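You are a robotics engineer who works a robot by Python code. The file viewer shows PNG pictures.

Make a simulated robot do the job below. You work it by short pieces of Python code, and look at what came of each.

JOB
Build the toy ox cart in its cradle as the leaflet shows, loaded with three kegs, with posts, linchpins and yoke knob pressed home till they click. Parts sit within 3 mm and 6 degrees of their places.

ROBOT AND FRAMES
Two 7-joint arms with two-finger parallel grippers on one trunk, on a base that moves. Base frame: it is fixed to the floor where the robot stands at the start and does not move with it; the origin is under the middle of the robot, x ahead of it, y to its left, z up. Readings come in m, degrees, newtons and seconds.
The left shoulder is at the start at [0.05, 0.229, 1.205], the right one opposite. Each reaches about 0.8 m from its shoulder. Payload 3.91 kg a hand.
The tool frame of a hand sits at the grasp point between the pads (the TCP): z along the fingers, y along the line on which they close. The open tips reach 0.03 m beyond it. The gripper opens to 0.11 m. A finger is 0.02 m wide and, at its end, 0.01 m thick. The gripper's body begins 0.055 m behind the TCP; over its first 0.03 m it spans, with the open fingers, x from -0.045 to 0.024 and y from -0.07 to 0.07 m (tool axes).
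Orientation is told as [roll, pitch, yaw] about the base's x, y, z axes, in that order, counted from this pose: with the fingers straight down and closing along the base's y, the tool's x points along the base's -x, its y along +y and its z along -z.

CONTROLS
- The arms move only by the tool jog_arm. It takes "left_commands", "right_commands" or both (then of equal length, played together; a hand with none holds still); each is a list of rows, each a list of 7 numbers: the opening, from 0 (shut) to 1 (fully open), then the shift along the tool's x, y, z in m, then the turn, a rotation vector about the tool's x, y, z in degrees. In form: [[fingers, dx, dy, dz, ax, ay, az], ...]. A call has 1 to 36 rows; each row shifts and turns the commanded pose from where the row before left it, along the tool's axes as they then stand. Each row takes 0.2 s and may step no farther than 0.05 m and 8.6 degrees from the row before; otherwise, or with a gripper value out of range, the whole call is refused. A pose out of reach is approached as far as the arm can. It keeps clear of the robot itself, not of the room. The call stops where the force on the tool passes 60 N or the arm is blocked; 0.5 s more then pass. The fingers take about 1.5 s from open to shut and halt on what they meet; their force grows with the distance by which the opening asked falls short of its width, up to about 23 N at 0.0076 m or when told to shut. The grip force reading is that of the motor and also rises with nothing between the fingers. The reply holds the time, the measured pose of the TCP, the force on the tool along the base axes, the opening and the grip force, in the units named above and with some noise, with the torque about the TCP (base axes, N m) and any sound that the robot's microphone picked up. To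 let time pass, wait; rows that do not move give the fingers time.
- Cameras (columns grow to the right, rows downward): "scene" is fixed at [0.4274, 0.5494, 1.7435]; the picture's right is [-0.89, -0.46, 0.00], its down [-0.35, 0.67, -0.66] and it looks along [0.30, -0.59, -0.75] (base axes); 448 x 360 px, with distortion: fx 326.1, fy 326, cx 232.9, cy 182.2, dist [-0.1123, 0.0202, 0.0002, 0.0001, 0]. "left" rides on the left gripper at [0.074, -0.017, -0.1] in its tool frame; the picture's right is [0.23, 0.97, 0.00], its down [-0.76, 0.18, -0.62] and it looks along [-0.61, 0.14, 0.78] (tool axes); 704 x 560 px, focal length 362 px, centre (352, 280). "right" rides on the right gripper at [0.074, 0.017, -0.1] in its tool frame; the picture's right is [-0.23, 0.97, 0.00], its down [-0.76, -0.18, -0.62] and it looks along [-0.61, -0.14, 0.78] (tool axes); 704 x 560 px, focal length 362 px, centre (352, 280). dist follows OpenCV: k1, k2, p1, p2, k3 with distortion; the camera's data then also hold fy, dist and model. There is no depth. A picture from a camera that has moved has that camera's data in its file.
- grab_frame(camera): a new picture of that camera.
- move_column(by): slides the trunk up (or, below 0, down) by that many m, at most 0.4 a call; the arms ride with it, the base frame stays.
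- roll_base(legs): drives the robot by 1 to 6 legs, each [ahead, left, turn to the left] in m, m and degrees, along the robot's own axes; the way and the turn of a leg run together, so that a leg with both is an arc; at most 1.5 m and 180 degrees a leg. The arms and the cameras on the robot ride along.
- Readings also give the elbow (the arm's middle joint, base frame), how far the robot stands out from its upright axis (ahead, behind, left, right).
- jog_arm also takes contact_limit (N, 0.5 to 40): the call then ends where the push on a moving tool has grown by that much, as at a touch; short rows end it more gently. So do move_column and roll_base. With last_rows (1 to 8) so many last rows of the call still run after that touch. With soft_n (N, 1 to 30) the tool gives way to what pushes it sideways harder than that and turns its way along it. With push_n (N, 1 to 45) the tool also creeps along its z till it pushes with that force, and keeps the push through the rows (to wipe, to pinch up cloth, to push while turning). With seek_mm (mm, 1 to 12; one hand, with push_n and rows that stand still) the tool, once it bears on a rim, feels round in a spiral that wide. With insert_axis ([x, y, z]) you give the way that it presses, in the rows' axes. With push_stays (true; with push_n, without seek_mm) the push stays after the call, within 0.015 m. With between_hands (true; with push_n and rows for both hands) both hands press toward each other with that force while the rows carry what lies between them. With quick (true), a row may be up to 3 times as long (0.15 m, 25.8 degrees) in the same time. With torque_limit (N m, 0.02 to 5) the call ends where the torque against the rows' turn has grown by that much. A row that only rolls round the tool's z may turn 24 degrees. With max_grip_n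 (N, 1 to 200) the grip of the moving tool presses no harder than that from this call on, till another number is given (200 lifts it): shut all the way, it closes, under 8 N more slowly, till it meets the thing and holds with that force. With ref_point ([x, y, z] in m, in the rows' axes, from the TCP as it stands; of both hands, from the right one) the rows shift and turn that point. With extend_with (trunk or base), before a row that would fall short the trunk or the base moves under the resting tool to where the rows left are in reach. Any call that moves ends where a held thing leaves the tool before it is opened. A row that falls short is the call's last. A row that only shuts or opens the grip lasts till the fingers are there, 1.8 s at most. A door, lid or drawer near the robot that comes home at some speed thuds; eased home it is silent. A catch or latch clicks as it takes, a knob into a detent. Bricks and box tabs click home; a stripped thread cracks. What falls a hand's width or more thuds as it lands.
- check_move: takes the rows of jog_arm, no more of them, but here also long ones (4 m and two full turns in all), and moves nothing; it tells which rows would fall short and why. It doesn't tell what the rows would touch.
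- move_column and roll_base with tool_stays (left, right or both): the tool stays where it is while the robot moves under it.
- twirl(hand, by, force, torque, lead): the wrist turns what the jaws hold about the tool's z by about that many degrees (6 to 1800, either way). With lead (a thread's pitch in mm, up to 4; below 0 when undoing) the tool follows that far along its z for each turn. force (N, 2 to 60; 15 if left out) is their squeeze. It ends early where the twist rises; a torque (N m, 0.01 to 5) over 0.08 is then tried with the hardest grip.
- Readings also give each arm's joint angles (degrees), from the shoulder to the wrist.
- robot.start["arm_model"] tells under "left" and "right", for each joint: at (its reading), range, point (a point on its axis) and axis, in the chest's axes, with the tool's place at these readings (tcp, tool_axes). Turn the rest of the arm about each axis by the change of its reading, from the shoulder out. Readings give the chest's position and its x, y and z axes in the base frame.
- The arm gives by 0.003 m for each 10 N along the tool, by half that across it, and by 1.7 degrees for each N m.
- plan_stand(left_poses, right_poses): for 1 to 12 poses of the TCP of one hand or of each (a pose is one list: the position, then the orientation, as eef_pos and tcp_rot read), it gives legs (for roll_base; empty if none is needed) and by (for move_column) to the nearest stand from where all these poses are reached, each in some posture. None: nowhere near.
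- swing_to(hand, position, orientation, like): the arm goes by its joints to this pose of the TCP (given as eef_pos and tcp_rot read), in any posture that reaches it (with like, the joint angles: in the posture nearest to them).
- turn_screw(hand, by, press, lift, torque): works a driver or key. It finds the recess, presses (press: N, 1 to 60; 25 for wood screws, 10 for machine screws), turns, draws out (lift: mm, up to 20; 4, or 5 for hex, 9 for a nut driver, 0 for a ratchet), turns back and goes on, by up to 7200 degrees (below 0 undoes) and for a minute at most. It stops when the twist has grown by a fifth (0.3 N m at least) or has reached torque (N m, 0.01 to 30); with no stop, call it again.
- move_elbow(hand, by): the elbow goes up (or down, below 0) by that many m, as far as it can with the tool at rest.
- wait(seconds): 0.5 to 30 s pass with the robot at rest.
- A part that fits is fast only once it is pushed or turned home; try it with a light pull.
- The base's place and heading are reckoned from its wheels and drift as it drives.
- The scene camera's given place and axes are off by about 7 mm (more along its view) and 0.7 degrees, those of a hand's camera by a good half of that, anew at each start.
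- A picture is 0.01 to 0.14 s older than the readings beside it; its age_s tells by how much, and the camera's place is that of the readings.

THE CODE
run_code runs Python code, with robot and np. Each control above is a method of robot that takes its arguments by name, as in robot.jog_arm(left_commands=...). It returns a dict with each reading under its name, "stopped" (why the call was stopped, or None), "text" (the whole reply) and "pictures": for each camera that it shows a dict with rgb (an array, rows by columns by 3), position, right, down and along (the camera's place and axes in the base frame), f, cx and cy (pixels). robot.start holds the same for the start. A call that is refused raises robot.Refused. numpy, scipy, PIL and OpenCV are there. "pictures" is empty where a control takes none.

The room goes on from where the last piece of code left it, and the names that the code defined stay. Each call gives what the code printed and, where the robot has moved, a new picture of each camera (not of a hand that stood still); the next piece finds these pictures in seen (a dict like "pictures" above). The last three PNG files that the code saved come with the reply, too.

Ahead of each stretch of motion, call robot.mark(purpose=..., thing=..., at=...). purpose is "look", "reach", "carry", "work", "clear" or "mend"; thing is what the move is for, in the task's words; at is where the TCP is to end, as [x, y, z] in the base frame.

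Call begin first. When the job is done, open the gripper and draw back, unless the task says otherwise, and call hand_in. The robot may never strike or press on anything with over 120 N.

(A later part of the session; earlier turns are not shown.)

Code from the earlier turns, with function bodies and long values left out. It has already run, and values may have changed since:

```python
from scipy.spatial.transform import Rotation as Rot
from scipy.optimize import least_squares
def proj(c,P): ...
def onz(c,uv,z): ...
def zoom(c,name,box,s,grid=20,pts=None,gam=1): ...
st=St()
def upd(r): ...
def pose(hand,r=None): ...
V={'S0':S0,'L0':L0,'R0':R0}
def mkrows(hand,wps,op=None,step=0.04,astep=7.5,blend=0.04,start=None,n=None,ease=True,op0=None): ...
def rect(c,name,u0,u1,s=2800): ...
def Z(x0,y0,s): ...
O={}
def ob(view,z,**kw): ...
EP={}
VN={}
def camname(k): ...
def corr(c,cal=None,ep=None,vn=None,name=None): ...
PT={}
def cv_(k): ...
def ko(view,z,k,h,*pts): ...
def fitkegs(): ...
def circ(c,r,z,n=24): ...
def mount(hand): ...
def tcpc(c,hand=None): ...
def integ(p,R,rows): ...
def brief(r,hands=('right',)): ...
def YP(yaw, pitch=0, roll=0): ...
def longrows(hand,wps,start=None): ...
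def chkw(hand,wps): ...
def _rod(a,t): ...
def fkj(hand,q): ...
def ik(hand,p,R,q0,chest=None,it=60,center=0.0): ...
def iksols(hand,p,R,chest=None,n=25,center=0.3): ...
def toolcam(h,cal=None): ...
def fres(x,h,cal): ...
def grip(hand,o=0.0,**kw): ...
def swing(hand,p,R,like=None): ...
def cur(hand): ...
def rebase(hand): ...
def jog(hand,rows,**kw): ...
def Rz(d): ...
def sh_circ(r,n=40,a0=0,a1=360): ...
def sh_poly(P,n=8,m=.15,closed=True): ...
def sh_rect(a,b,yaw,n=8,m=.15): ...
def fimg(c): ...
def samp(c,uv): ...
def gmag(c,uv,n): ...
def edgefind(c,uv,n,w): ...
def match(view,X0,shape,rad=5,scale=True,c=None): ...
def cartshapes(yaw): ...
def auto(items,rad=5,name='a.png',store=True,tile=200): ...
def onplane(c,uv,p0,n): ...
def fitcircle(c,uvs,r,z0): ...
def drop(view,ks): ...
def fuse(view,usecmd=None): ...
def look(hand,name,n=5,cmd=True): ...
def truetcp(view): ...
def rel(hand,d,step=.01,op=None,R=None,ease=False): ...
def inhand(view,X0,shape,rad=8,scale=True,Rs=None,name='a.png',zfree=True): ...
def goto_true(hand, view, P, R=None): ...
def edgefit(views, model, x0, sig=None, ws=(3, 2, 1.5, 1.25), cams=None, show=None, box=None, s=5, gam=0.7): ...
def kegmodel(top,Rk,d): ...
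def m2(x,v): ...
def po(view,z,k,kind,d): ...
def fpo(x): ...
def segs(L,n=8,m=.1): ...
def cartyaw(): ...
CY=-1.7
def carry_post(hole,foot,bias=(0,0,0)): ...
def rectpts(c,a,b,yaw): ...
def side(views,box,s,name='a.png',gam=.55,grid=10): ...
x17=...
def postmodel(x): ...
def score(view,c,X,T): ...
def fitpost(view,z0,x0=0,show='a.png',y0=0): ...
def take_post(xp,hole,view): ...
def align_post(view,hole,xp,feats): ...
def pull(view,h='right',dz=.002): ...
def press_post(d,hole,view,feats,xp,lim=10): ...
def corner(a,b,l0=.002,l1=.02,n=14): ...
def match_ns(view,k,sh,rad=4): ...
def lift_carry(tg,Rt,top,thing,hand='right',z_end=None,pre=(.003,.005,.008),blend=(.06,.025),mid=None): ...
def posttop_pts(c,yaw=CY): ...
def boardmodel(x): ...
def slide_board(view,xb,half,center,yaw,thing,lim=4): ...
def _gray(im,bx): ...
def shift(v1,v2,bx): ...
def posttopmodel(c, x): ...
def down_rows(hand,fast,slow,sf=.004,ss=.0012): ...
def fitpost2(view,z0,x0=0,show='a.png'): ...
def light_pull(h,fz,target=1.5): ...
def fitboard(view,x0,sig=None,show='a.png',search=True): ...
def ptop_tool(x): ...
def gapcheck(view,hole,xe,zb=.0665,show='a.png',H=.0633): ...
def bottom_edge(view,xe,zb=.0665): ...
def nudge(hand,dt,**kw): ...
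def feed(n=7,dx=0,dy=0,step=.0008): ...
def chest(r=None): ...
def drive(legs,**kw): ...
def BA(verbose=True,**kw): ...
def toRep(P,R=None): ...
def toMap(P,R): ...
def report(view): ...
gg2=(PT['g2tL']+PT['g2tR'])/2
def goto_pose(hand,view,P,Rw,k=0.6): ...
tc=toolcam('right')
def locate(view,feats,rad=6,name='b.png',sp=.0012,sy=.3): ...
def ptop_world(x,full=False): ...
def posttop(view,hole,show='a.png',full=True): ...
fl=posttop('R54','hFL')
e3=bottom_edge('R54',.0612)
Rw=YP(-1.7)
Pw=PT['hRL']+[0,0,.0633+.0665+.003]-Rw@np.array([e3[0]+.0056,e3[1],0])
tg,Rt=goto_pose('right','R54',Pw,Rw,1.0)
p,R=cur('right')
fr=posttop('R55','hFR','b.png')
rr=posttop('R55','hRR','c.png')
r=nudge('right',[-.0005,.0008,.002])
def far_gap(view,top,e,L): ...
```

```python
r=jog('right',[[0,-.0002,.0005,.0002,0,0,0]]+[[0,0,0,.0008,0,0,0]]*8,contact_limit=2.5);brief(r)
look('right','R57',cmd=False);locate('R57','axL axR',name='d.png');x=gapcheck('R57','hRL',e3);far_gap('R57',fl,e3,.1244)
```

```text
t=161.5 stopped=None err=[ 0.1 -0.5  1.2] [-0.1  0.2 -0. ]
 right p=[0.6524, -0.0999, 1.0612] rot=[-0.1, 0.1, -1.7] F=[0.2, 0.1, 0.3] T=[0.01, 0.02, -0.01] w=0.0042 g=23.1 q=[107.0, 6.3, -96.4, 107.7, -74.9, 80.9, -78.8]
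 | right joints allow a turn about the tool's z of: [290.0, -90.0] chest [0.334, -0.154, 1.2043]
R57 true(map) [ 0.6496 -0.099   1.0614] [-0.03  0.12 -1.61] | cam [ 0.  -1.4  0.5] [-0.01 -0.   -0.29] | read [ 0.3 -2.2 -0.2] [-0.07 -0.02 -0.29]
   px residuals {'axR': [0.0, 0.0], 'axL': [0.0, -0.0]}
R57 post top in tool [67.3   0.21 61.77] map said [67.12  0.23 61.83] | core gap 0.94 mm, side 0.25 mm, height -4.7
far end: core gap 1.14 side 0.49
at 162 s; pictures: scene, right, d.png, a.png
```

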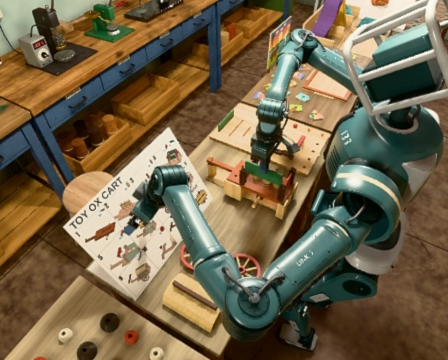

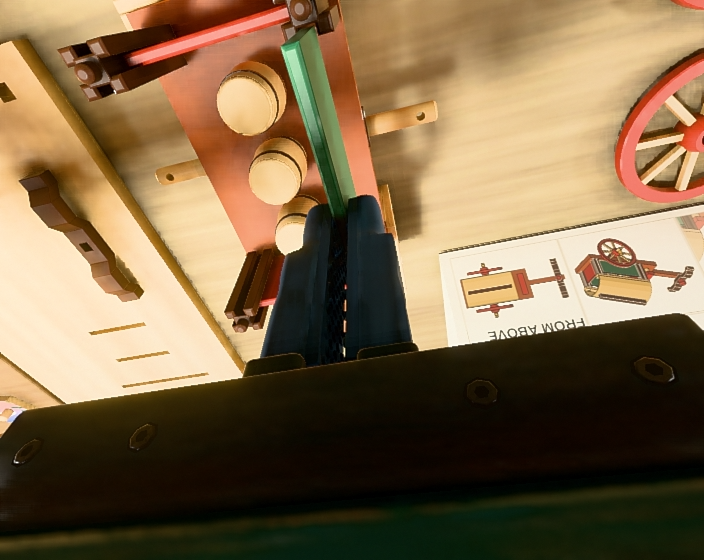

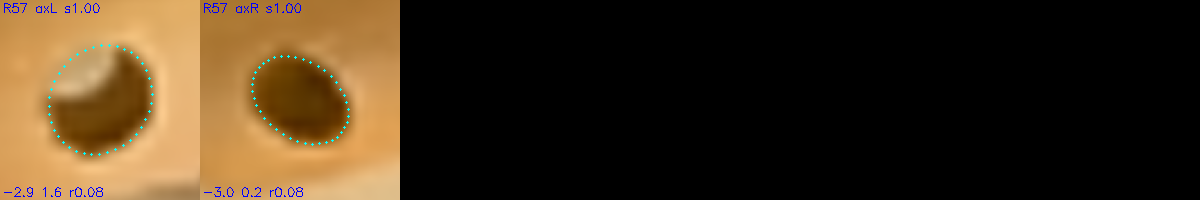

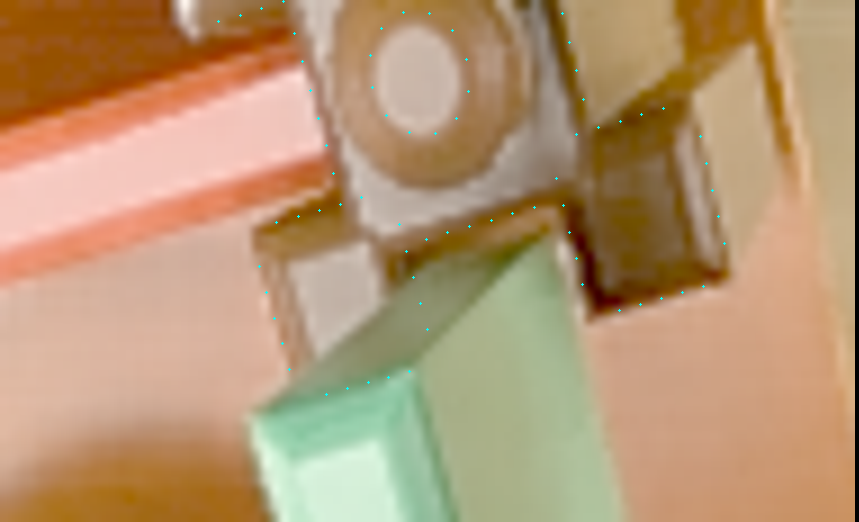

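```python
rows=down_rows('right',.050,.0065,sf=.005,ss=.002);rows[0][2]+=.0002
r=jog('right',rows,contact_limit=3,max_grip_n=3);brief(r)
look('right','R58',cmd=False);locate('R58','axL axR',name='d.png')
```

```text
t=164.8 stopped=None err=[-0.6  0.8  1.1] [-0.1  0.2  0. ]
 right p=[0.6529, -0.099, 1.0048] rot=[-0.1, 0.1, -1.7] F=[-0.3, -0.3, -0.3] T=[-0.01, -0.01, -0.02] w=0.0046 g=4.2 q=[101.8, 5.0, -102.0, 108.2, -81.9, 76.2, -77.1]
 | right joints allow a turn about the tool's z of: [280.0, -90.0] chest [0.3341, -0.154, 1.2043]
R58 true(map) [ 0.6497 -0.0986  1.0049] [-0.07  0.12 -1.58] | cam [-0.8 -0.3  0.3] [ 0.01  0.01 -0.29] | read [ 0.7 -1.6 -0.1] [-0.03 -0.02 -0.31]
   px residuals {'axR': [0.0, 0.0], 'axL': [-0.0, -0.0]}
at 165 s; pictures: scene, right, d.png
```

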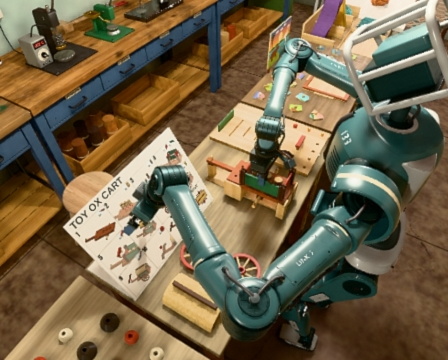

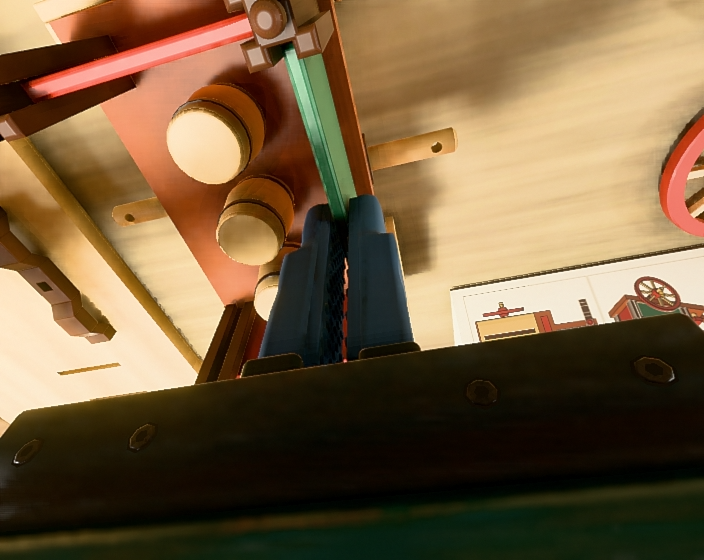

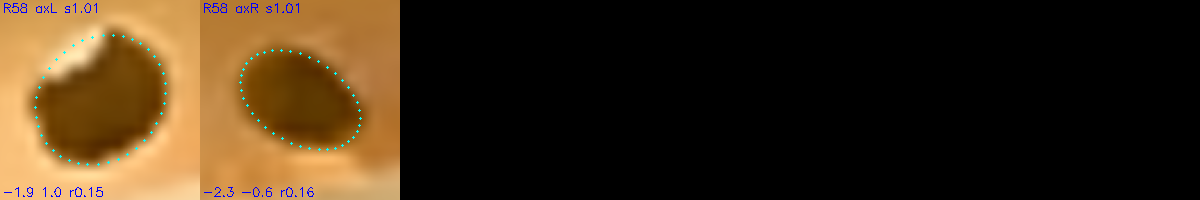

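```python
p,R=cur('right');robot.mark(purpose='clear',thing='side board',at=[p[0],p[1],1.075])
r=grip('right',0.1);brief(r)
look('right','R59',cmd=False);side(['R58','R59'],(260,20,380,220),5,'b.png',gam=.7);print(shift('R58','R59',(285,62,325,150)))
G2,Rb=toRep(gg2+[0,0,.0172],YP(-91.65))
robot.mark(purpose='reach',thing='side board',at=list(G2))
r=jog('right',mkrows('right',[([p[0],p[1],1.085],R),([.75,-.26,1.075],YP(-35)),(G2+[0,0,.09],Rb),(G2,Rb)],blend=[.03,.08,.05],op=lambda u:.1 if u<.6 else .17));brief(r)
look('right','R60')
zoom(V['R60'],'a.png',(270,0,400,130),7,10)
```

```text
t=165.4 stopped=None err=[-0.7  0.8  1.1] [-0.1  0.2  0. ]
 right p=[0.6528, -0.0989, 1.0047] rot=[-0.1, 0.1, -1.7] F=[0.7, 0.1, 1.0] T=[-0.03, 0.01, -0.01] w=0.0107 g=0.1 q=[101.8, 5.0, -102.0, 108.2, -81.9, 76.2, -77.1]
 | left_mean force: [-0.08, 0.18, -0.19]
 | right_mean force: [-0.35, 0.0, -0.19]
 | right joints allow a turn about the tool's z of: [280.0, -90.0] chest [0.334, -0.154, 1.2043]
[ 1.   -3.34]
t=169.4 stopped=None err=[-0.6 -0.8  1.3] [-0.1 -0.  -0.1]
 right p=[0.9582, -0.4219, 0.9196] rot=[0.0, -0.2, -91.5] F=[-0.8, -0.4, -0.1] T=[0.01, 0.01, -0.03] w=0.0188 g=0.2 q=[86.6, 24.2, -107.4, 42.6, -78.2, 75.1, -70.8]
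 | right joints allow a turn about the tool's z of: [250.0, -100.0] chest [0.3341, -0.1525, 1.2072]
at 169 s; pictures: scene, right, b.png, a.png
```

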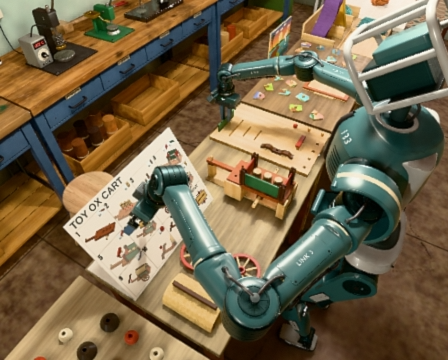

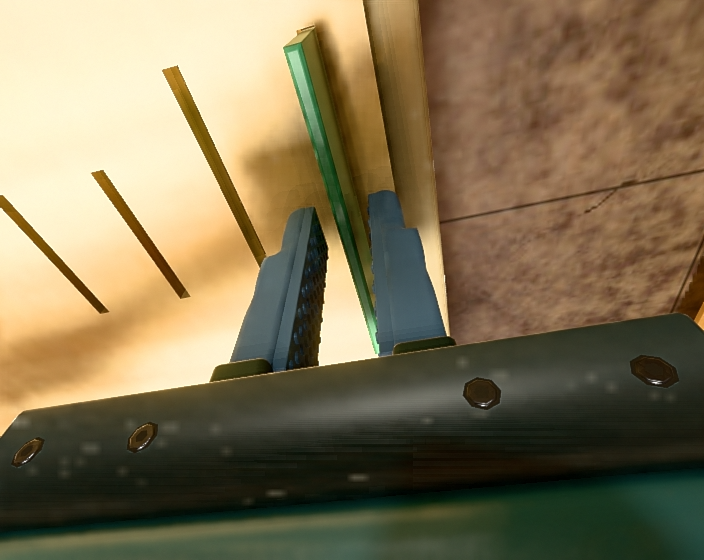

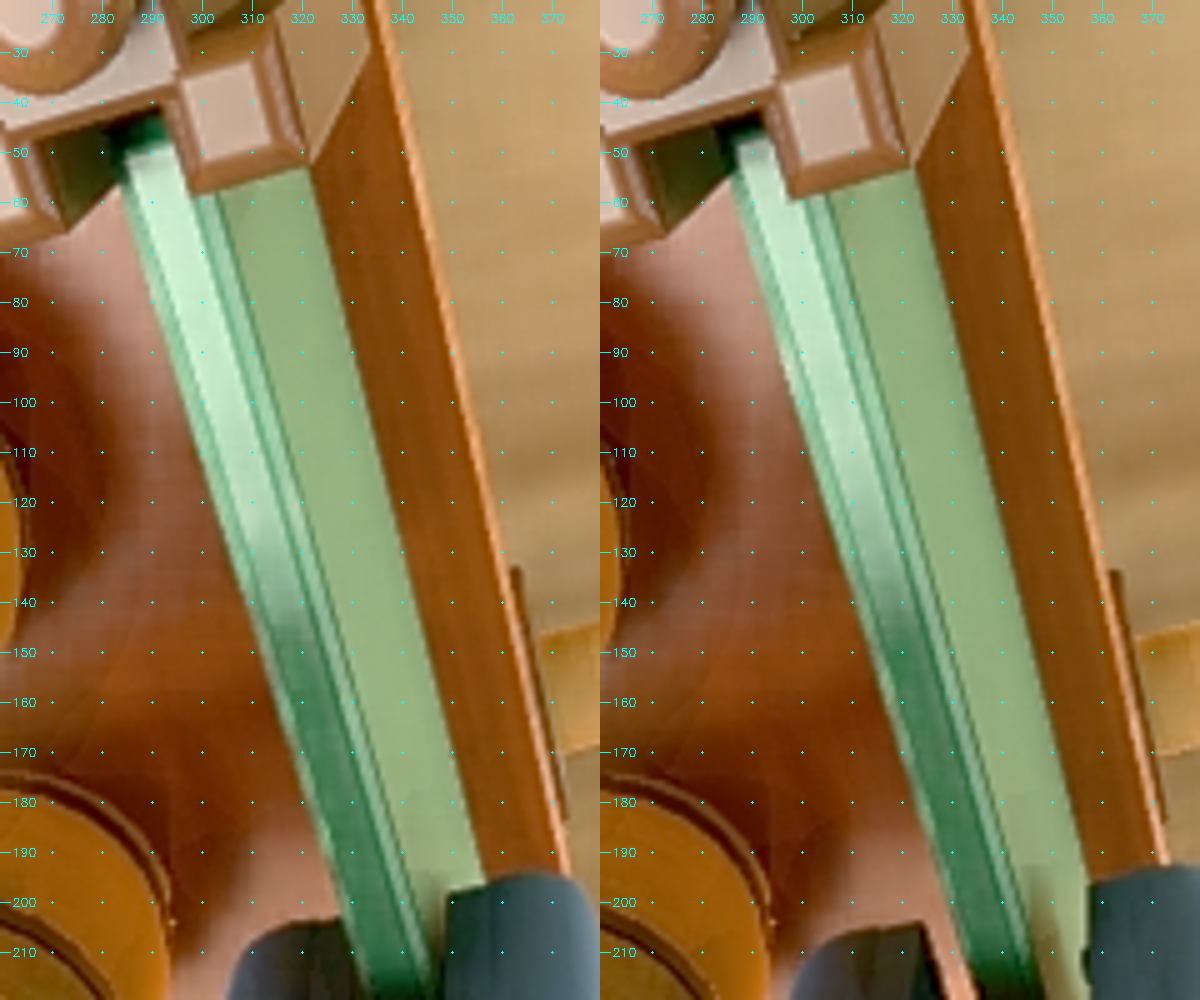

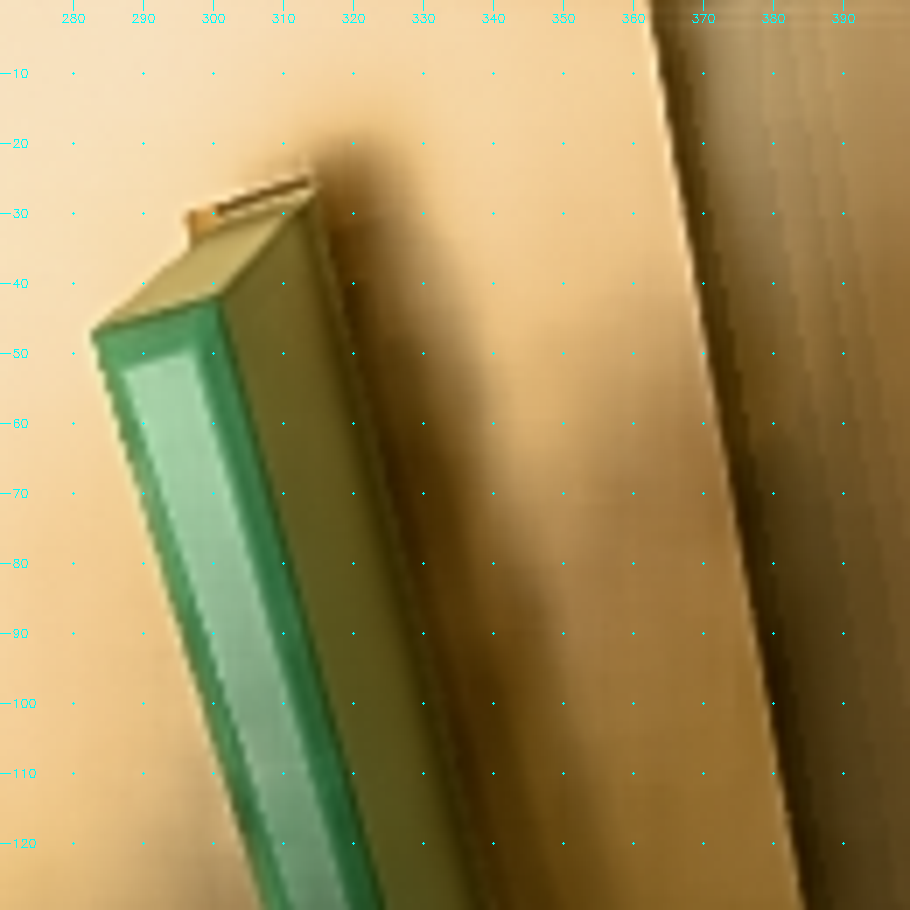

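```python
e=onz(tc,Z(270,0,7)(156,313),.0184);print(e)
r=jog('right',[[.1,0,float(np.clip(e[1],-.001,.001)),0,0,0,0],[0,0,0,0,0,0,0]],max_grip_n=200);brief(r)
Rw=YP(-1.7);Pw=rr[:3]+[0,0,.0665+.004]-Rw@np.array([e[0]+.0002+.0058,0,0])+[-.0002,-.0015,0]
tg,Rt=toRep(Pw,YP(-1.95))
lift_carry(tg,Rt,1.10,'side board',z_end=1.002,blend=(.08,.012))
look('right','R61');locate('R61','axL axR',name='d.png');e4=bottom_edge('R61',e[0]+.0002);x=gapcheck('R61','hRR',e4);far_gap('R61',fr,e4,.1244)
```

```text
[0.0608 0.0005 0.0184]
t=170.4 stopped=None err=[-1.8 -0.2  1.2] [-0.2  0.1 -0.2]
 right p=[0.959, -0.4219, 0.9198] rot=[0.0, -0.2, -91.5] F=[0.3, -0.7, -0.3] T=[0.0, 0.04, 0.0] w=0.0041 g=23.1 q=[86.5, 24.0, -107.4, 42.3, -78.2, 75.2, -71.0]
 | right joints allow a turn about the tool's z of: [250.0, -100.0] chest [0.3341, -0.1526, 1.2072]
t=174.8 stopped=None err=[-0.6 -0.2  0.9] [-0.1  0.4  0.1]
 right p=[0.6484, -0.1824, 1.0704] rot=[0.0, 0.4, -1.6] F=[0.0, 0.1, -0.9] T=[-0.01, 0.02, 0.02] w=0.0041 g=23.2 q=[108.9, 22.1, -96.8, 120.7, -74.3, 81.6, -81.7]
 | right joints allow a turn about the tool's z of: [310.0, -90.0] chest [0.3346, -0.1542, 1.2065]
R61 true(map) [ 0.6463 -0.1811  1.0705] [ 0.    0.39 -1.55] | cam [-0.3 -1.8  0.5] [-0.08 -0.01 -0.32] | read [-0.7 -2.6 -0.1] [-0.    0.01 -0.25] | cmd [ 0.3 -1.7 -0.3] [-0.01 -0.39 -0.4 ]
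   px residuals {'axR': [0.1, 0.0], 'axL': [0.0, -0.0]}
R61 bottom edge [60.81 -0.06]
R61 post top in tool [65.73  0.52 71.31] map said [65.89  0.47 71.25] | core gap -0.08 mm, side 0.58 mm, height 4.8
far end: core gap 1.82 side -0.32
at 175 s; pictures: scene, right, d.png, a.png
```

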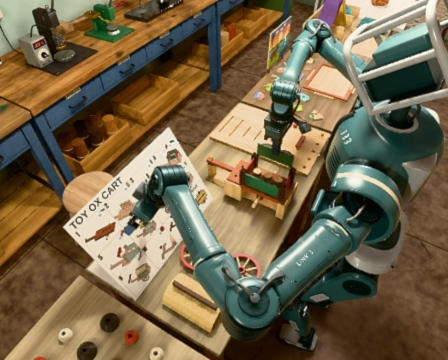

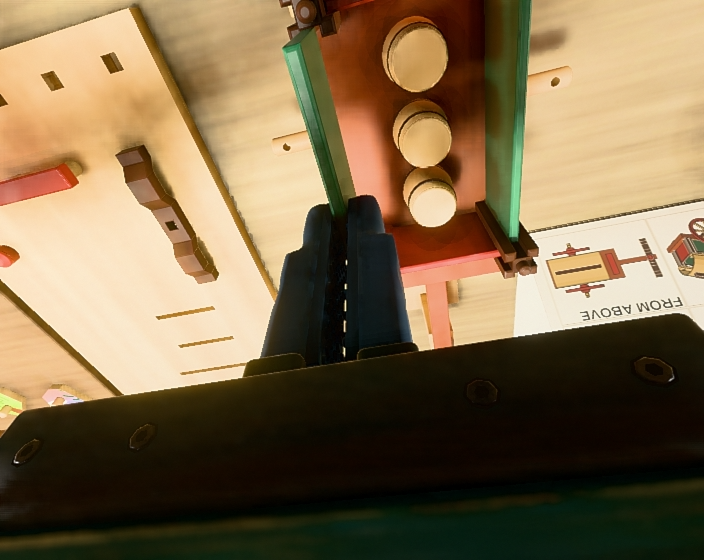

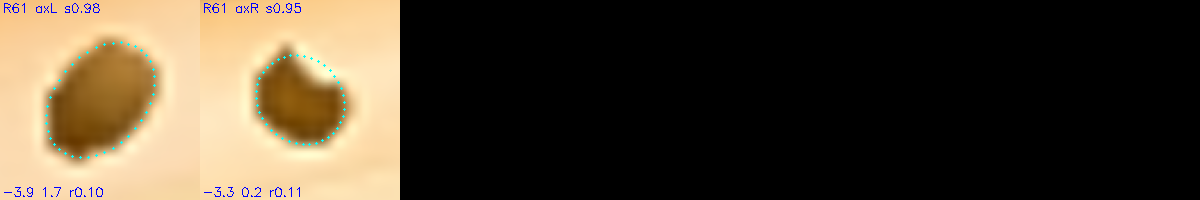

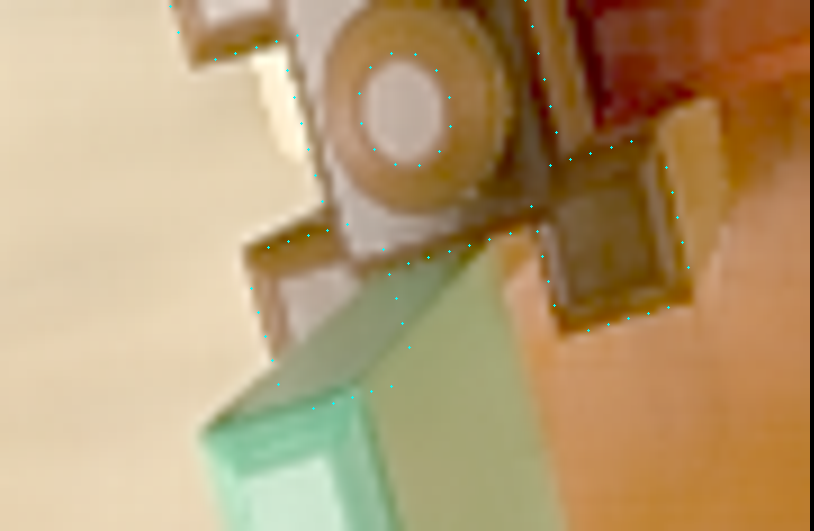

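```python
fr=fr+[0,.00045,0,0]
r=nudge('right',[-.001,.0005,.0032,.18])
look('right','R62');locate('R62','axL axR',name='d.png');x=gapcheck('R62','hRR',e4);far_gap('R62',fr,e4,.1244)
```

```text
R62 true(map) [ 0.6478 -0.1805  1.068 ] [ 0.04  0.34 -1.66] | cam [-0.4 -0.8  0.5] [-0.03 -0.01 -0.25] | read [-0.4 -1.4 -1.3] [-0.04  0.07 -0.13] | cmd [-0.2 -1.7 -1. ] [-0.06 -0.33 -0.47]
   px residuals {'axR': [-0.1, 0.1], 'axL': [0.1, -0.0]}
R62 post top in tool [67.52 -0.25 68.69] map said [67.45 -0.29 68.67] | core gap 1.71 mm, side -0.19 mm, height 2.2
far end: core gap 0.25 side -0.37
at 175 s; pictures: scene, d.png, a.png
```

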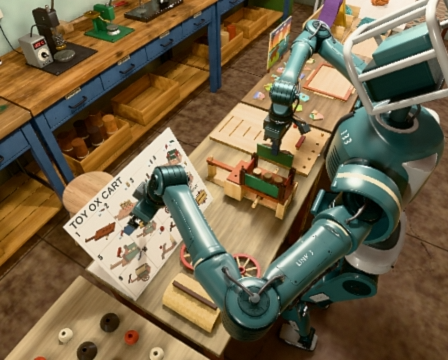

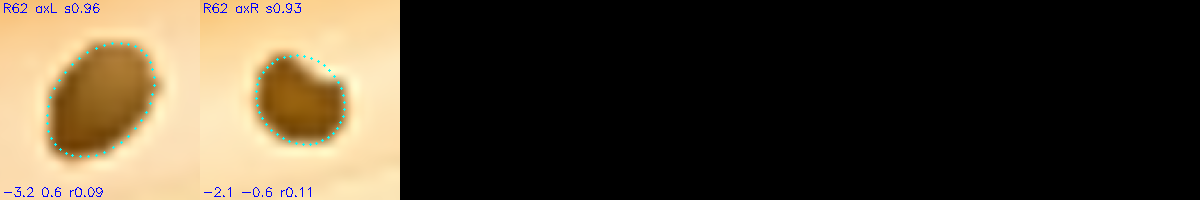

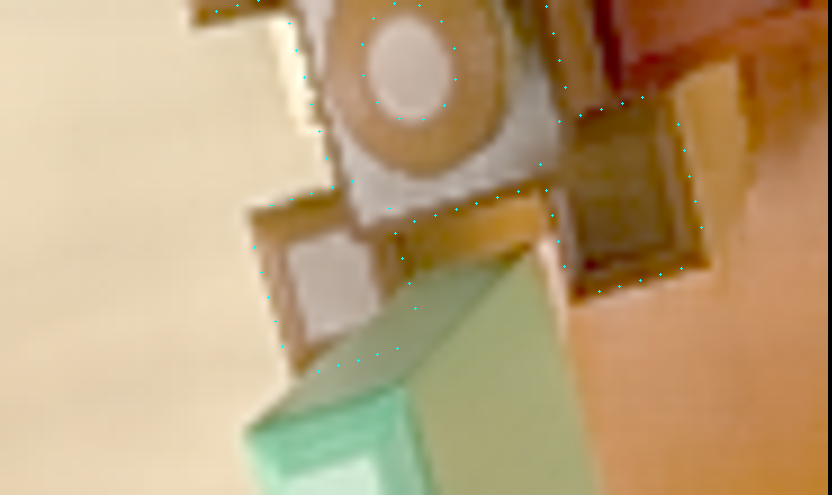

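```python
r=jog('right',[[0,.0008,-.00025,.0005,0,0,0]]+[[0,0,0,.0008,0,0,0]]*9,contact_limit=2.5);brief(r)
look('right','R63',cmd=False);locate('R63','axL axR',name='d.png');x=gapcheck('R63','hRR',e4);far_gap('R63',fr,e4,.1244)
```

```text
t=177.6 stopped=None err=[ 0.  -0.2  1.3] [-0.   0.4  0.2]
 right p=[0.6493, -0.1815, 1.0601] rot=[0.0, 0.4, -1.6] F=[-0.3, 0.5, -0.9] T=[-0.01, 0.01, -0.02] w=0.0041 g=23.0 q=[107.8, 21.9, -97.8, 120.9, -75.9, 80.8, -81.3]
 | right joints allow a turn about the tool's z of: [300.0, -90.0] chest [0.3345, -0.1542, 1.2065]
R63 true(map) [ 0.6471 -0.1808  1.0604] [ 0.03  0.37 -1.67] | cam [-0.3 -1.9  0.1] [-0.06 -0.   -0.29] | read [-0.6 -1.9 -0.3] [-0.03  0.03 -0.13]
   px residuals {'axR': [0.0, 0.0], 'axL': [0.0, -0.0]}
R63 post top in tool [66.66  0.05 61.19] map said [66.78  0.01 61.17] | core gap 0.86 mm, side 0.11 mm, height -5.3
far end: core gap 0.92 side -0.06
at 178 s; pictures: scene, right, d.png, a.png
```

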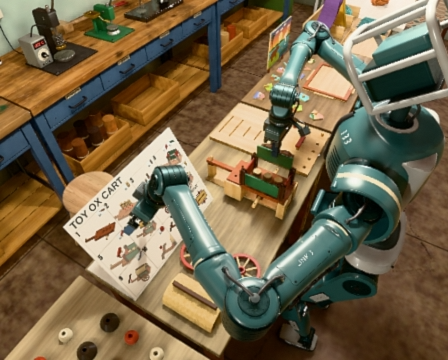

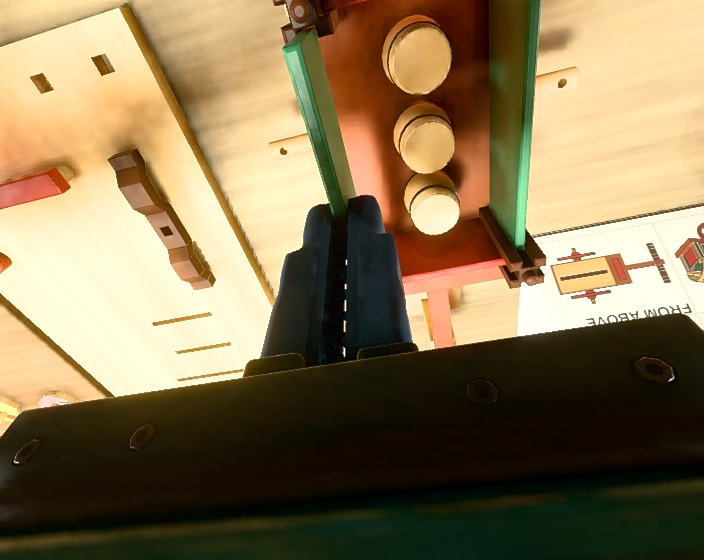

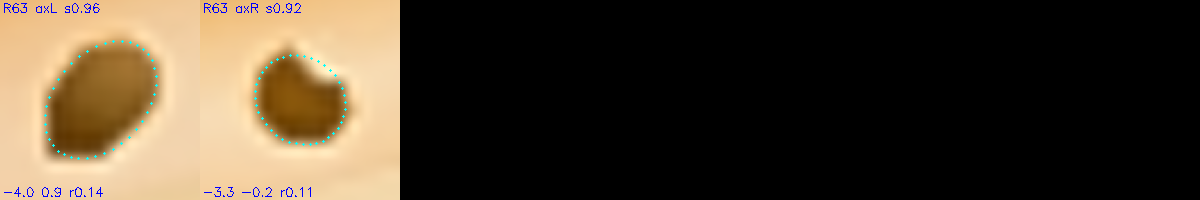

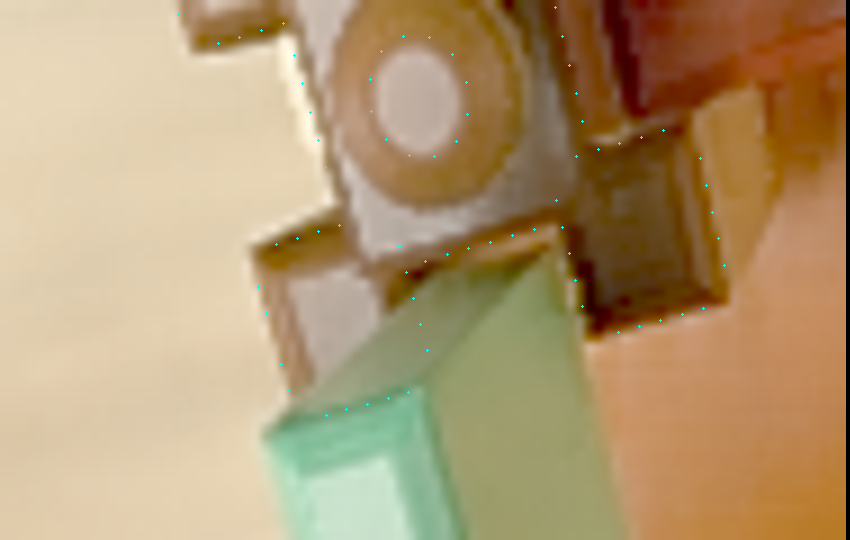

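```python
rows=down_rows('right',.050,.0062,sf=.005,ss=.002)
r=jog('right',rows,contact_limit=3,max_grip_n=3);brief(r)
assert not r['stopped']
look('right','R64',cmd=True);locate('R64','axL axR',name='d.png')
p,R=cur('right');robot.mark(purpose='clear',thing='side board',at=[p[0],p[1],1.05])
r=grip('right',0.1);brief(r)
look('right','R65',cmd=False);print('board sank by px',shift('R64','R65',(285,62,325,150)))
def goto_post(hole,view,new,dz=.0817):
    p,R=cur('right');tg,Rt=goto_pose('right',view,PT[hole]+[0,0,dz],YP(-1.7),1.0)
    robot.mark(purpose='mend',thing='post',at=list(tg))
    r=jog('right',mkrows('right',[([p[0],p[1],1.062],R),([tg[0],tg[1],1.062],Rt),(tg,Rt)],blend=.014,step=.03,op=lambda u:st.open['right'] if u<.5 else .27));brief(r)
    look('right',new)
goto_post('hRR','R64','R66')
```

```text
t=180.8 stopped=None err=[-0.6  0.5  2.7] [ 0.1  0.1 -0.1]
 right p=[0.6493, -0.1815, 1.0051] rot=[0.1, 0.1, -2.2] F=[0.0, -0.3, -0.4] T=[-0.02, 0.0, 0.01] w=0.0045 g=4.1 q=[102.1, 20.9, -103.4, 121.7, -84.9, 76.4, -78.8]
 | right joints allow a turn about the tool's z of: [300.0, -90.0] chest [0.3345, -0.1541, 1.2065]
R64 true(map) [ 0.6471 -0.1813  1.0051] [ 0.12  0.09 -1.99] | cam [-0.9 -0.7  0.7] [-0.02  0.05 -0.2 ] | read [-0.7 -1.4 -0. ] [-0.02  0.01 -0.4 ] | cmd [-0.4 -1.2 -2. ] [-0.12 -0.09 -0.14]
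   px residuals {'axR': [-0.0, 0.1], 'axL': [0.0, -0.0]}
t=181.4 stopped=None err=[-0.7  0.5  2.7] [ 0.1  0.1 -0.1]
 right p=[0.6493, -0.1814, 1.0051] rot=[0.1, 0.1, -2.2] F=[-0.6, 0.1, -0.2] T=[0.01, -0.02, 0.0] w=0.0108 g=0.0 q=[102.1, 20.9, -103.4, 121.7, -84.9, 76.3, -78.8]
 | left_mean force: [-0.01, 0.28, -0.07]
 | right_mean force: [0.23, -0.04, 0.17]
 | right joints allow a turn about the tool's z of: [300.0, -90.0] chest [0.3345, -0.1542, 1.2065]
board sank by px [ 2.62 -0.59]
t=183.2 stopped=None err=[-0.7  1.9  1.6] [-0.2 -0.2  0.1]
 right p=[0.5827, -0.1787, 1.0167] rot=[-0.3, -0.3, -1.5] F=[-0.1, -0.1, -0.4] T=[0.0, 0.04, -0.06] w=0.0296 g=0.0 q=[106.5, 16.8, -101.6, 132.2, -82.7, 75.0, -65.4]
 | right joints allow a turn about the tool's z of: [280.0, -100.0] chest [0.3333, -0.1548, 1.2028]
at 183 s; pictures: scene, right, d.png
```

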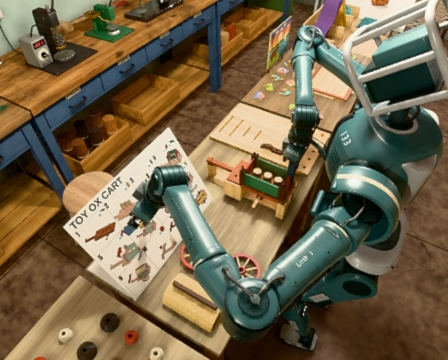

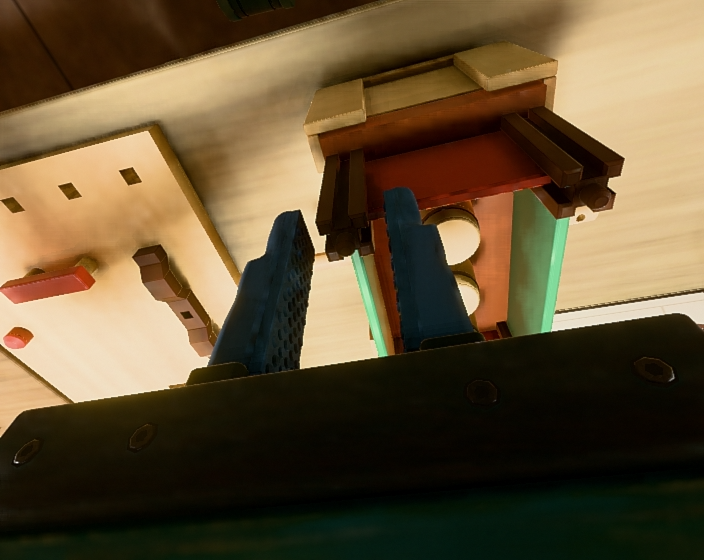

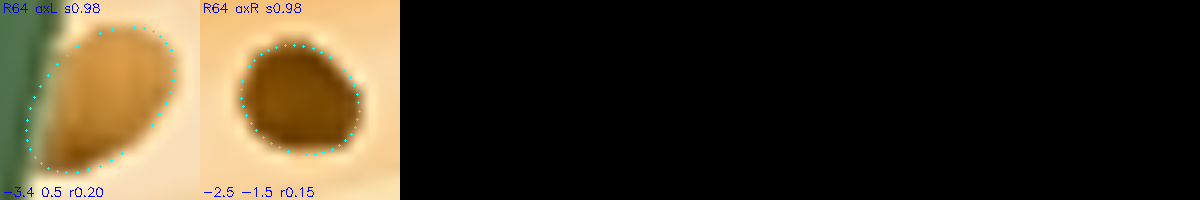

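```python
def postside(x):
    h,gv,Lb=x[6],x[7],x[8];ch=.001
    L=[[(h,y,-.058),(h,y,-.004)] for y in (-h,-gv,gv,h)]+[[(h,s*gv,-Lb),(h,s*h,-Lb)] for s in (-1,1)]+[[(h-ch,s*(gv+ch),-Lb-ch),(h-ch,s*(h-ch),-Lb-ch)] for s in (-1,1)]
    X,T=segs(L[:4],14);X2,T2=segs(L[4:],6,.2);X=np.vstack([X,X2]);T=np.vstack([T,T2])
    R=Rot.from_rotvec(x[3:6]).as_matrix();return x[:3]+X@R.T,T@R.T
def fitpost3(view,z0,show='a.png'):
    tc=toolcam('right');best=max(((score(view,tc,*postside(np.array([a,b,z0,0,0,0,.009,.003,x17[8]]))),a,b) for a in np.arange(-.003,.0031,.0003) for b in np.arange(-.003,.0031,.0003)))
    x,sd=edgefit([view],lambda x,v:postside(x),[best[1],best[2],z0,0,0,0,.009,.003,x17[8]],[.0015,.0005,.0005,.008,.003,.005,.0001,.0003,.0001],ws=(1.5,1.25),cams={view:tc},show=show,gam=.45)
    R=Rot.from_rotvec(x[3:6]).as_matrix();top=x[:3]+R@[0,0,-.057];print(view,'foot mm',(x[:3]*1e3).round(2),'top',(top*1e3).round(2),'tilt',np.degrees(x[3:6]).round(2));return x,top
xp,top=fitpost3('R66',.0808)
print('hand true z about',V['R66']['raw'][0][2],pose('right')[0][2])
```

```text
R66 foot mm [ 0.61  0.05 80.93] top [ 0.63 -0.13 23.93] tilt [-0.18 -0.03 -0.02]
hand true z about 1.01768073050361 1.0167
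at 183 s; pictures: a.png
```

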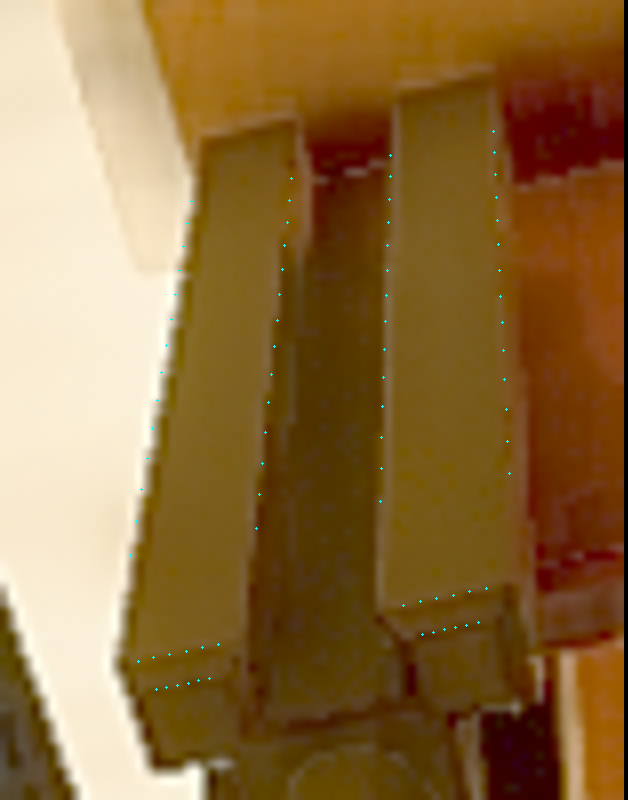

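```python
def heard(r): return ','.join(l[7:] for l in r['text'].split('\n') if l.startswith('heard'))
def repress(dy):
    r=jog('right',[[.2,0,float(np.clip(dy,-.0015,.0015)),0,0,0,0],[0,0,0,0,0,0,0]],max_grip_n=200);print('grip',r['right_gripper_width'],r['right_ft_force'],heard(r))
    r=jog('right',rel('right',[0,0,.007],step=.0025));print('lift',r['right_eef_pos'],r['right_ft_force'],heard(r))
    r=jog('right',down_rows('right',.005,.0065,sf=.0025,ss=.0013),contact_limit=13);print('press',r['right_eef_pos'],r['right_ft_force'],heard(r),r['stopped']);h=heard(r)
    fz=upd(robot.wait(seconds=.5))['right_mean force'];print(fz)
    if 'snap' in h and not h.endswith('pop'): r=light_pull('right',fz[2],1.2);return 'pop' not in heard(r) and r['right_mean force'][2]<-.6
    return False
ok=repress(top[1]);print(ok)
```

```text
grip 0.0173 [0.4, 0.1, 0.2] 
lift [0.5821, -0.1775, 1.0235] [0.8, 0.1, -4.5] snap
press [0.5811, -0.1808, 1.0185] [-1.3, -1.3, 11.9]  None
[-0.56, -1.92, 11.33]
False
at 187 s; pictures: scene, right
```

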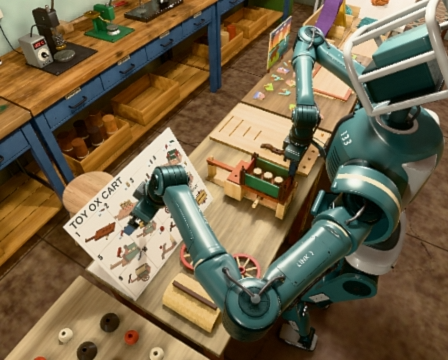

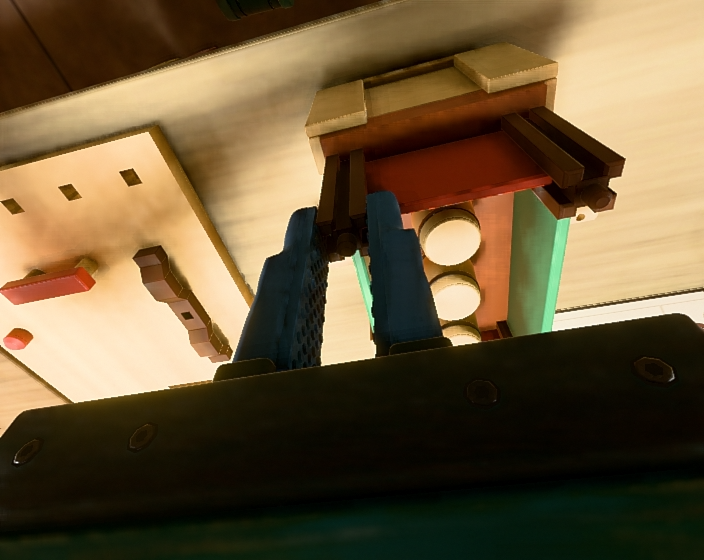

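```python
r=light_pull('right',11.3,-.5)
look('right','R67',cmd=False)
for nm,bx in (('cradle',(455,38,562,100)),('RL post',(500,105,628,225)),('tray',(0,120,200,230)),('board',(420,130,520,200))): print(nm,shift('R66','R67',bx))
side(['R66','R67'],(290,30,640,260),2,'a.png',gam=.6,grid=0)
```

```text
pull [-0.16, -0.09, -0.57] [0.5811, -0.1808, 1.0185] []
cradle [0.39 1.5 ]
RL post [0.79 0.24]
tray [0.3  1.23]
board [ 0.98 -0.  ]
at 189 s; pictures: scene, a.png
```

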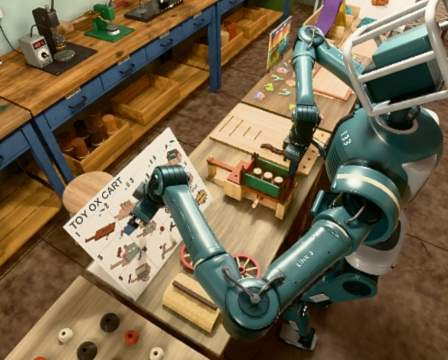

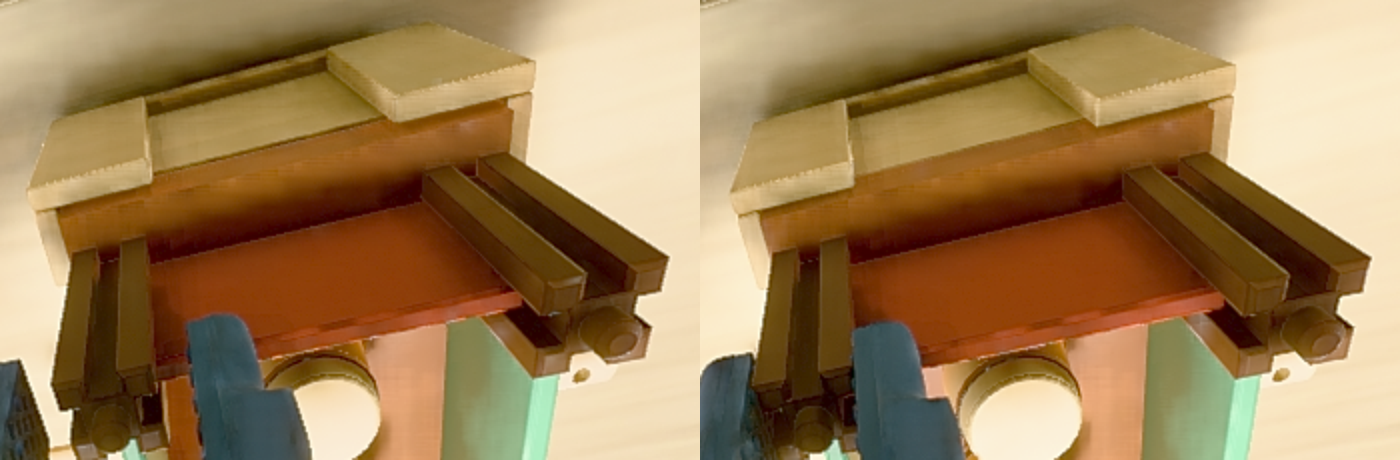

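```python
def next_post(frm,hole,top,new):
    p,R=cur('right');robot.mark(purpose='clear',thing='post',at=[p[0],p[1],1.06])
    r=grip('right',0.27);print('open',heard(r))
    tg=p+(toRep(PT[hole])-toRep(PT[frm]))+R@[top[0],0,0];tg[2]=p[2]
    robot.mark(purpose='mend',thing='post',at=list(tg))
    r=jog('right',mkrows('right',[([p[0],p[1],1.062],R),([tg[0],tg[1],1.062],R),(tg,R)],blend=.014,step=.03));brief(r)
    look('right',new);return fitpost3(new,(V[new]['raw'][0][2]+pose('right')[0][2])/2-.9363)
xp,top=next_post('hRR','hFR',top,'R68')
```

```text
open 
t=191.5 stopped=None err=[-0.7 -0.3 -0.3] [ 0.4  0.3 -0.1]
 right p=[0.7184, -0.1825, 1.0232] rot=[0.4, -0.2, -1.7] F=[-0.3, -0.3, -0.4] T=[-0.02, -0.02, 0.0] w=0.0292 g=0.1 q=[102.1, 21.5, -101.9, 108.9, -81.7, 79.2, -92.7]
 | right joints allow a turn about the tool's z of: [300.0, -80.0] chest [0.3337, -0.1548, 1.2074]
R68 foot mm [ 0.17 -1.72 86.9 ] top [ 0.16 -1.5  29.9 ] tilt [ 0.23  0.02 -0.01]
at 192 s; pictures: scene, right, a.png
```

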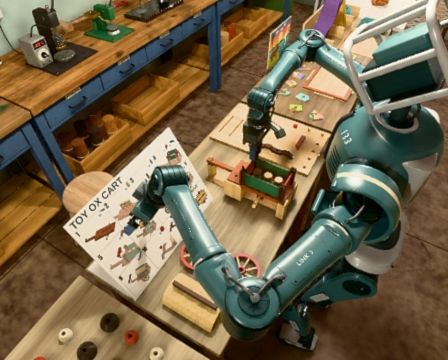

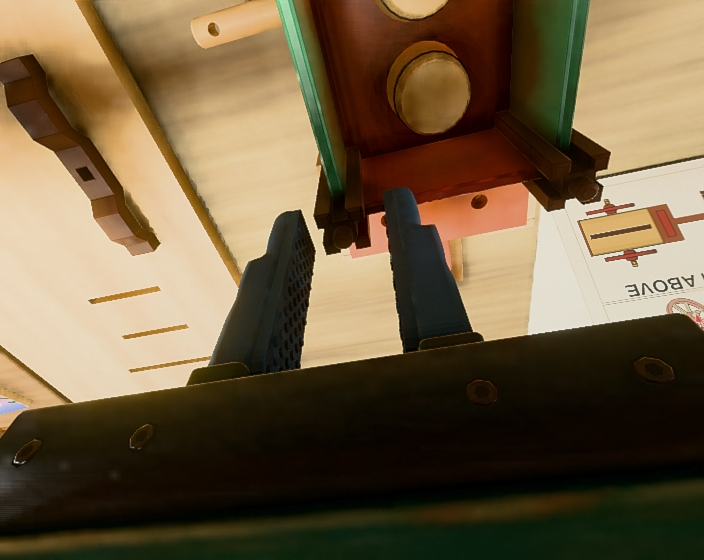

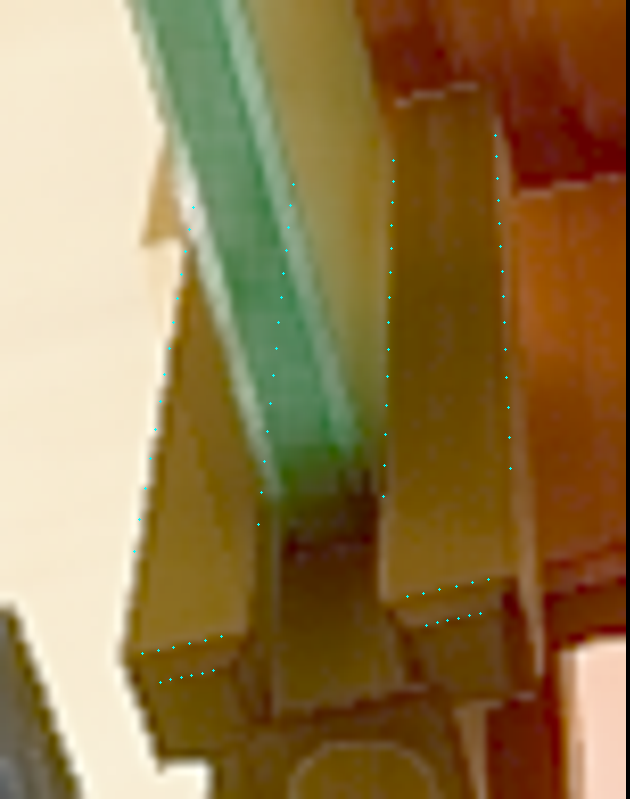

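```python
def press_again(top):
    dz=top[2]-.025
    r=jog('right',[[.24,0,float(np.clip(top[1]-.0001,-.003,.003)),float(dz),0,0,0],[.24,0,0,0,0,0,0],[0,0,0,0,0,0,0]],max_grip_n=200);h=heard(r);print('grip',r['right_eef_pos'],r['right_gripper_width'],r['right_ft_force'],h)
    c0=st.cmd['right'];rows=rel('right',[0,0,-.0042],step=.0014)+[[0,0,0,0,0,0,0]]*3
    r=jog('right',rows);st.cmd['right']=integ(*c0,rows);h+=','+heard(r);fz=r['right_mean force'];print('press',r['right_eef_pos'],fz,heard(r))
    r=light_pull('right',fz[2],1.2);h+=','+heard(r);print(h)
    return r['right_mean force'][2]<-.7 and 'pop' not in h
ok=press_again(top);print(ok)
```

```text
grip [0.7171, -0.1839, 1.0188] 0.0174 [0.3, 1.1, -0.3] snap
press [0.7171, -0.1838, 1.0188] [-0.87, -1.5, 9.14] 
pull [-0.24, -0.08, 0.05] [0.7172, -0.1838, 1.0188] []
snap,,
False
at 195 s; pictures: scene, right
```

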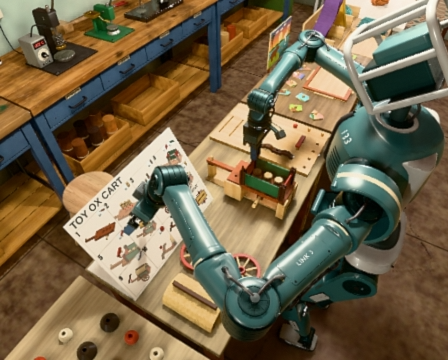

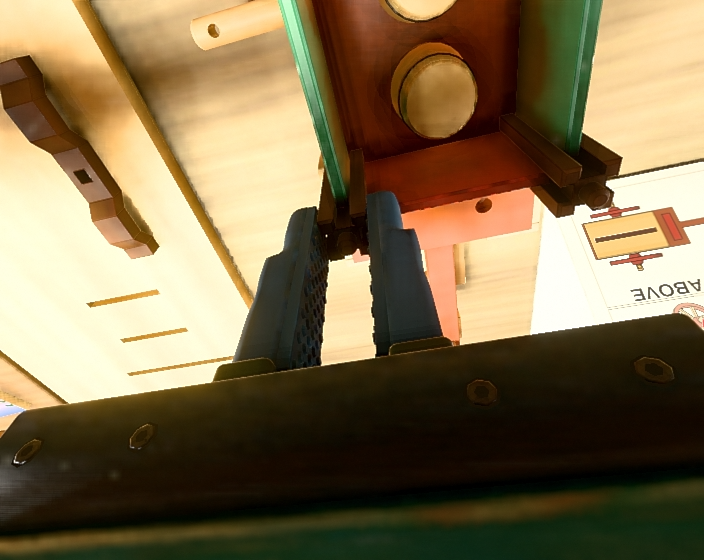

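```python
r=light_pull('right',0,1.8);ok=r['right_mean force'][2]<-.7 and 'pop' not in heard(r);print(ok)
if ok:
    st.cmd['right']=(st.cmd['right'][0]-[0,0,.001],st.cmd['right'][1])
    xp,top=next_post('hFR','hFL',top,'R69')
```

```text
pull [-0.49, -0.35, 0.29] [0.7182, -0.1827, 1.0195] ['heard: pop']
False
at 196 s; pictures: scene
```

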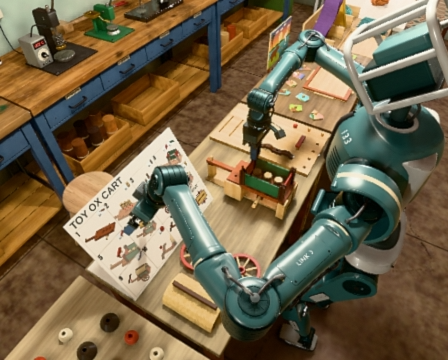

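```python
def lift_press(up=.007):
    c0=st.cmd['right'];r=jog('right',rel('right',[0,0,up],step=.0024));print('lift',r['right_eef_pos'],r['right_ft_force'],heard(r))
    c0=st.cmd['right'];rows=down_rows('right',up-.001,.0062,sf=.0025,ss=.0013)+[[0,0,0,0,0,0,0]]*2
    r=jog('right',rows);st.cmd['right']=integ(*c0,rows);h=heard(r);fz=r['right_mean force'];print('press',r['right_eef_pos'],r['right_tcp_rot'],fz,h)
    r=light_pull('right',fz[2],2.2);return 'snap' in h and 'pop' not in h+heard(r) and r['right_mean force'][2]<-.7
ok=lift_press();print(ok)
```

```text
lift [0.7185, -0.1838, 1.0264] [0.2, 1.0, -1.4] 
press [0.7177, -0.1819, 1.0195] [0.3, -0.3, -1.5] [-1.12, -1.42, 9.33] snap
pull [-0.03, 0.16, -2.4] [0.7178, -0.1819, 1.0197] []
True
at 201 s; pictures: scene
```

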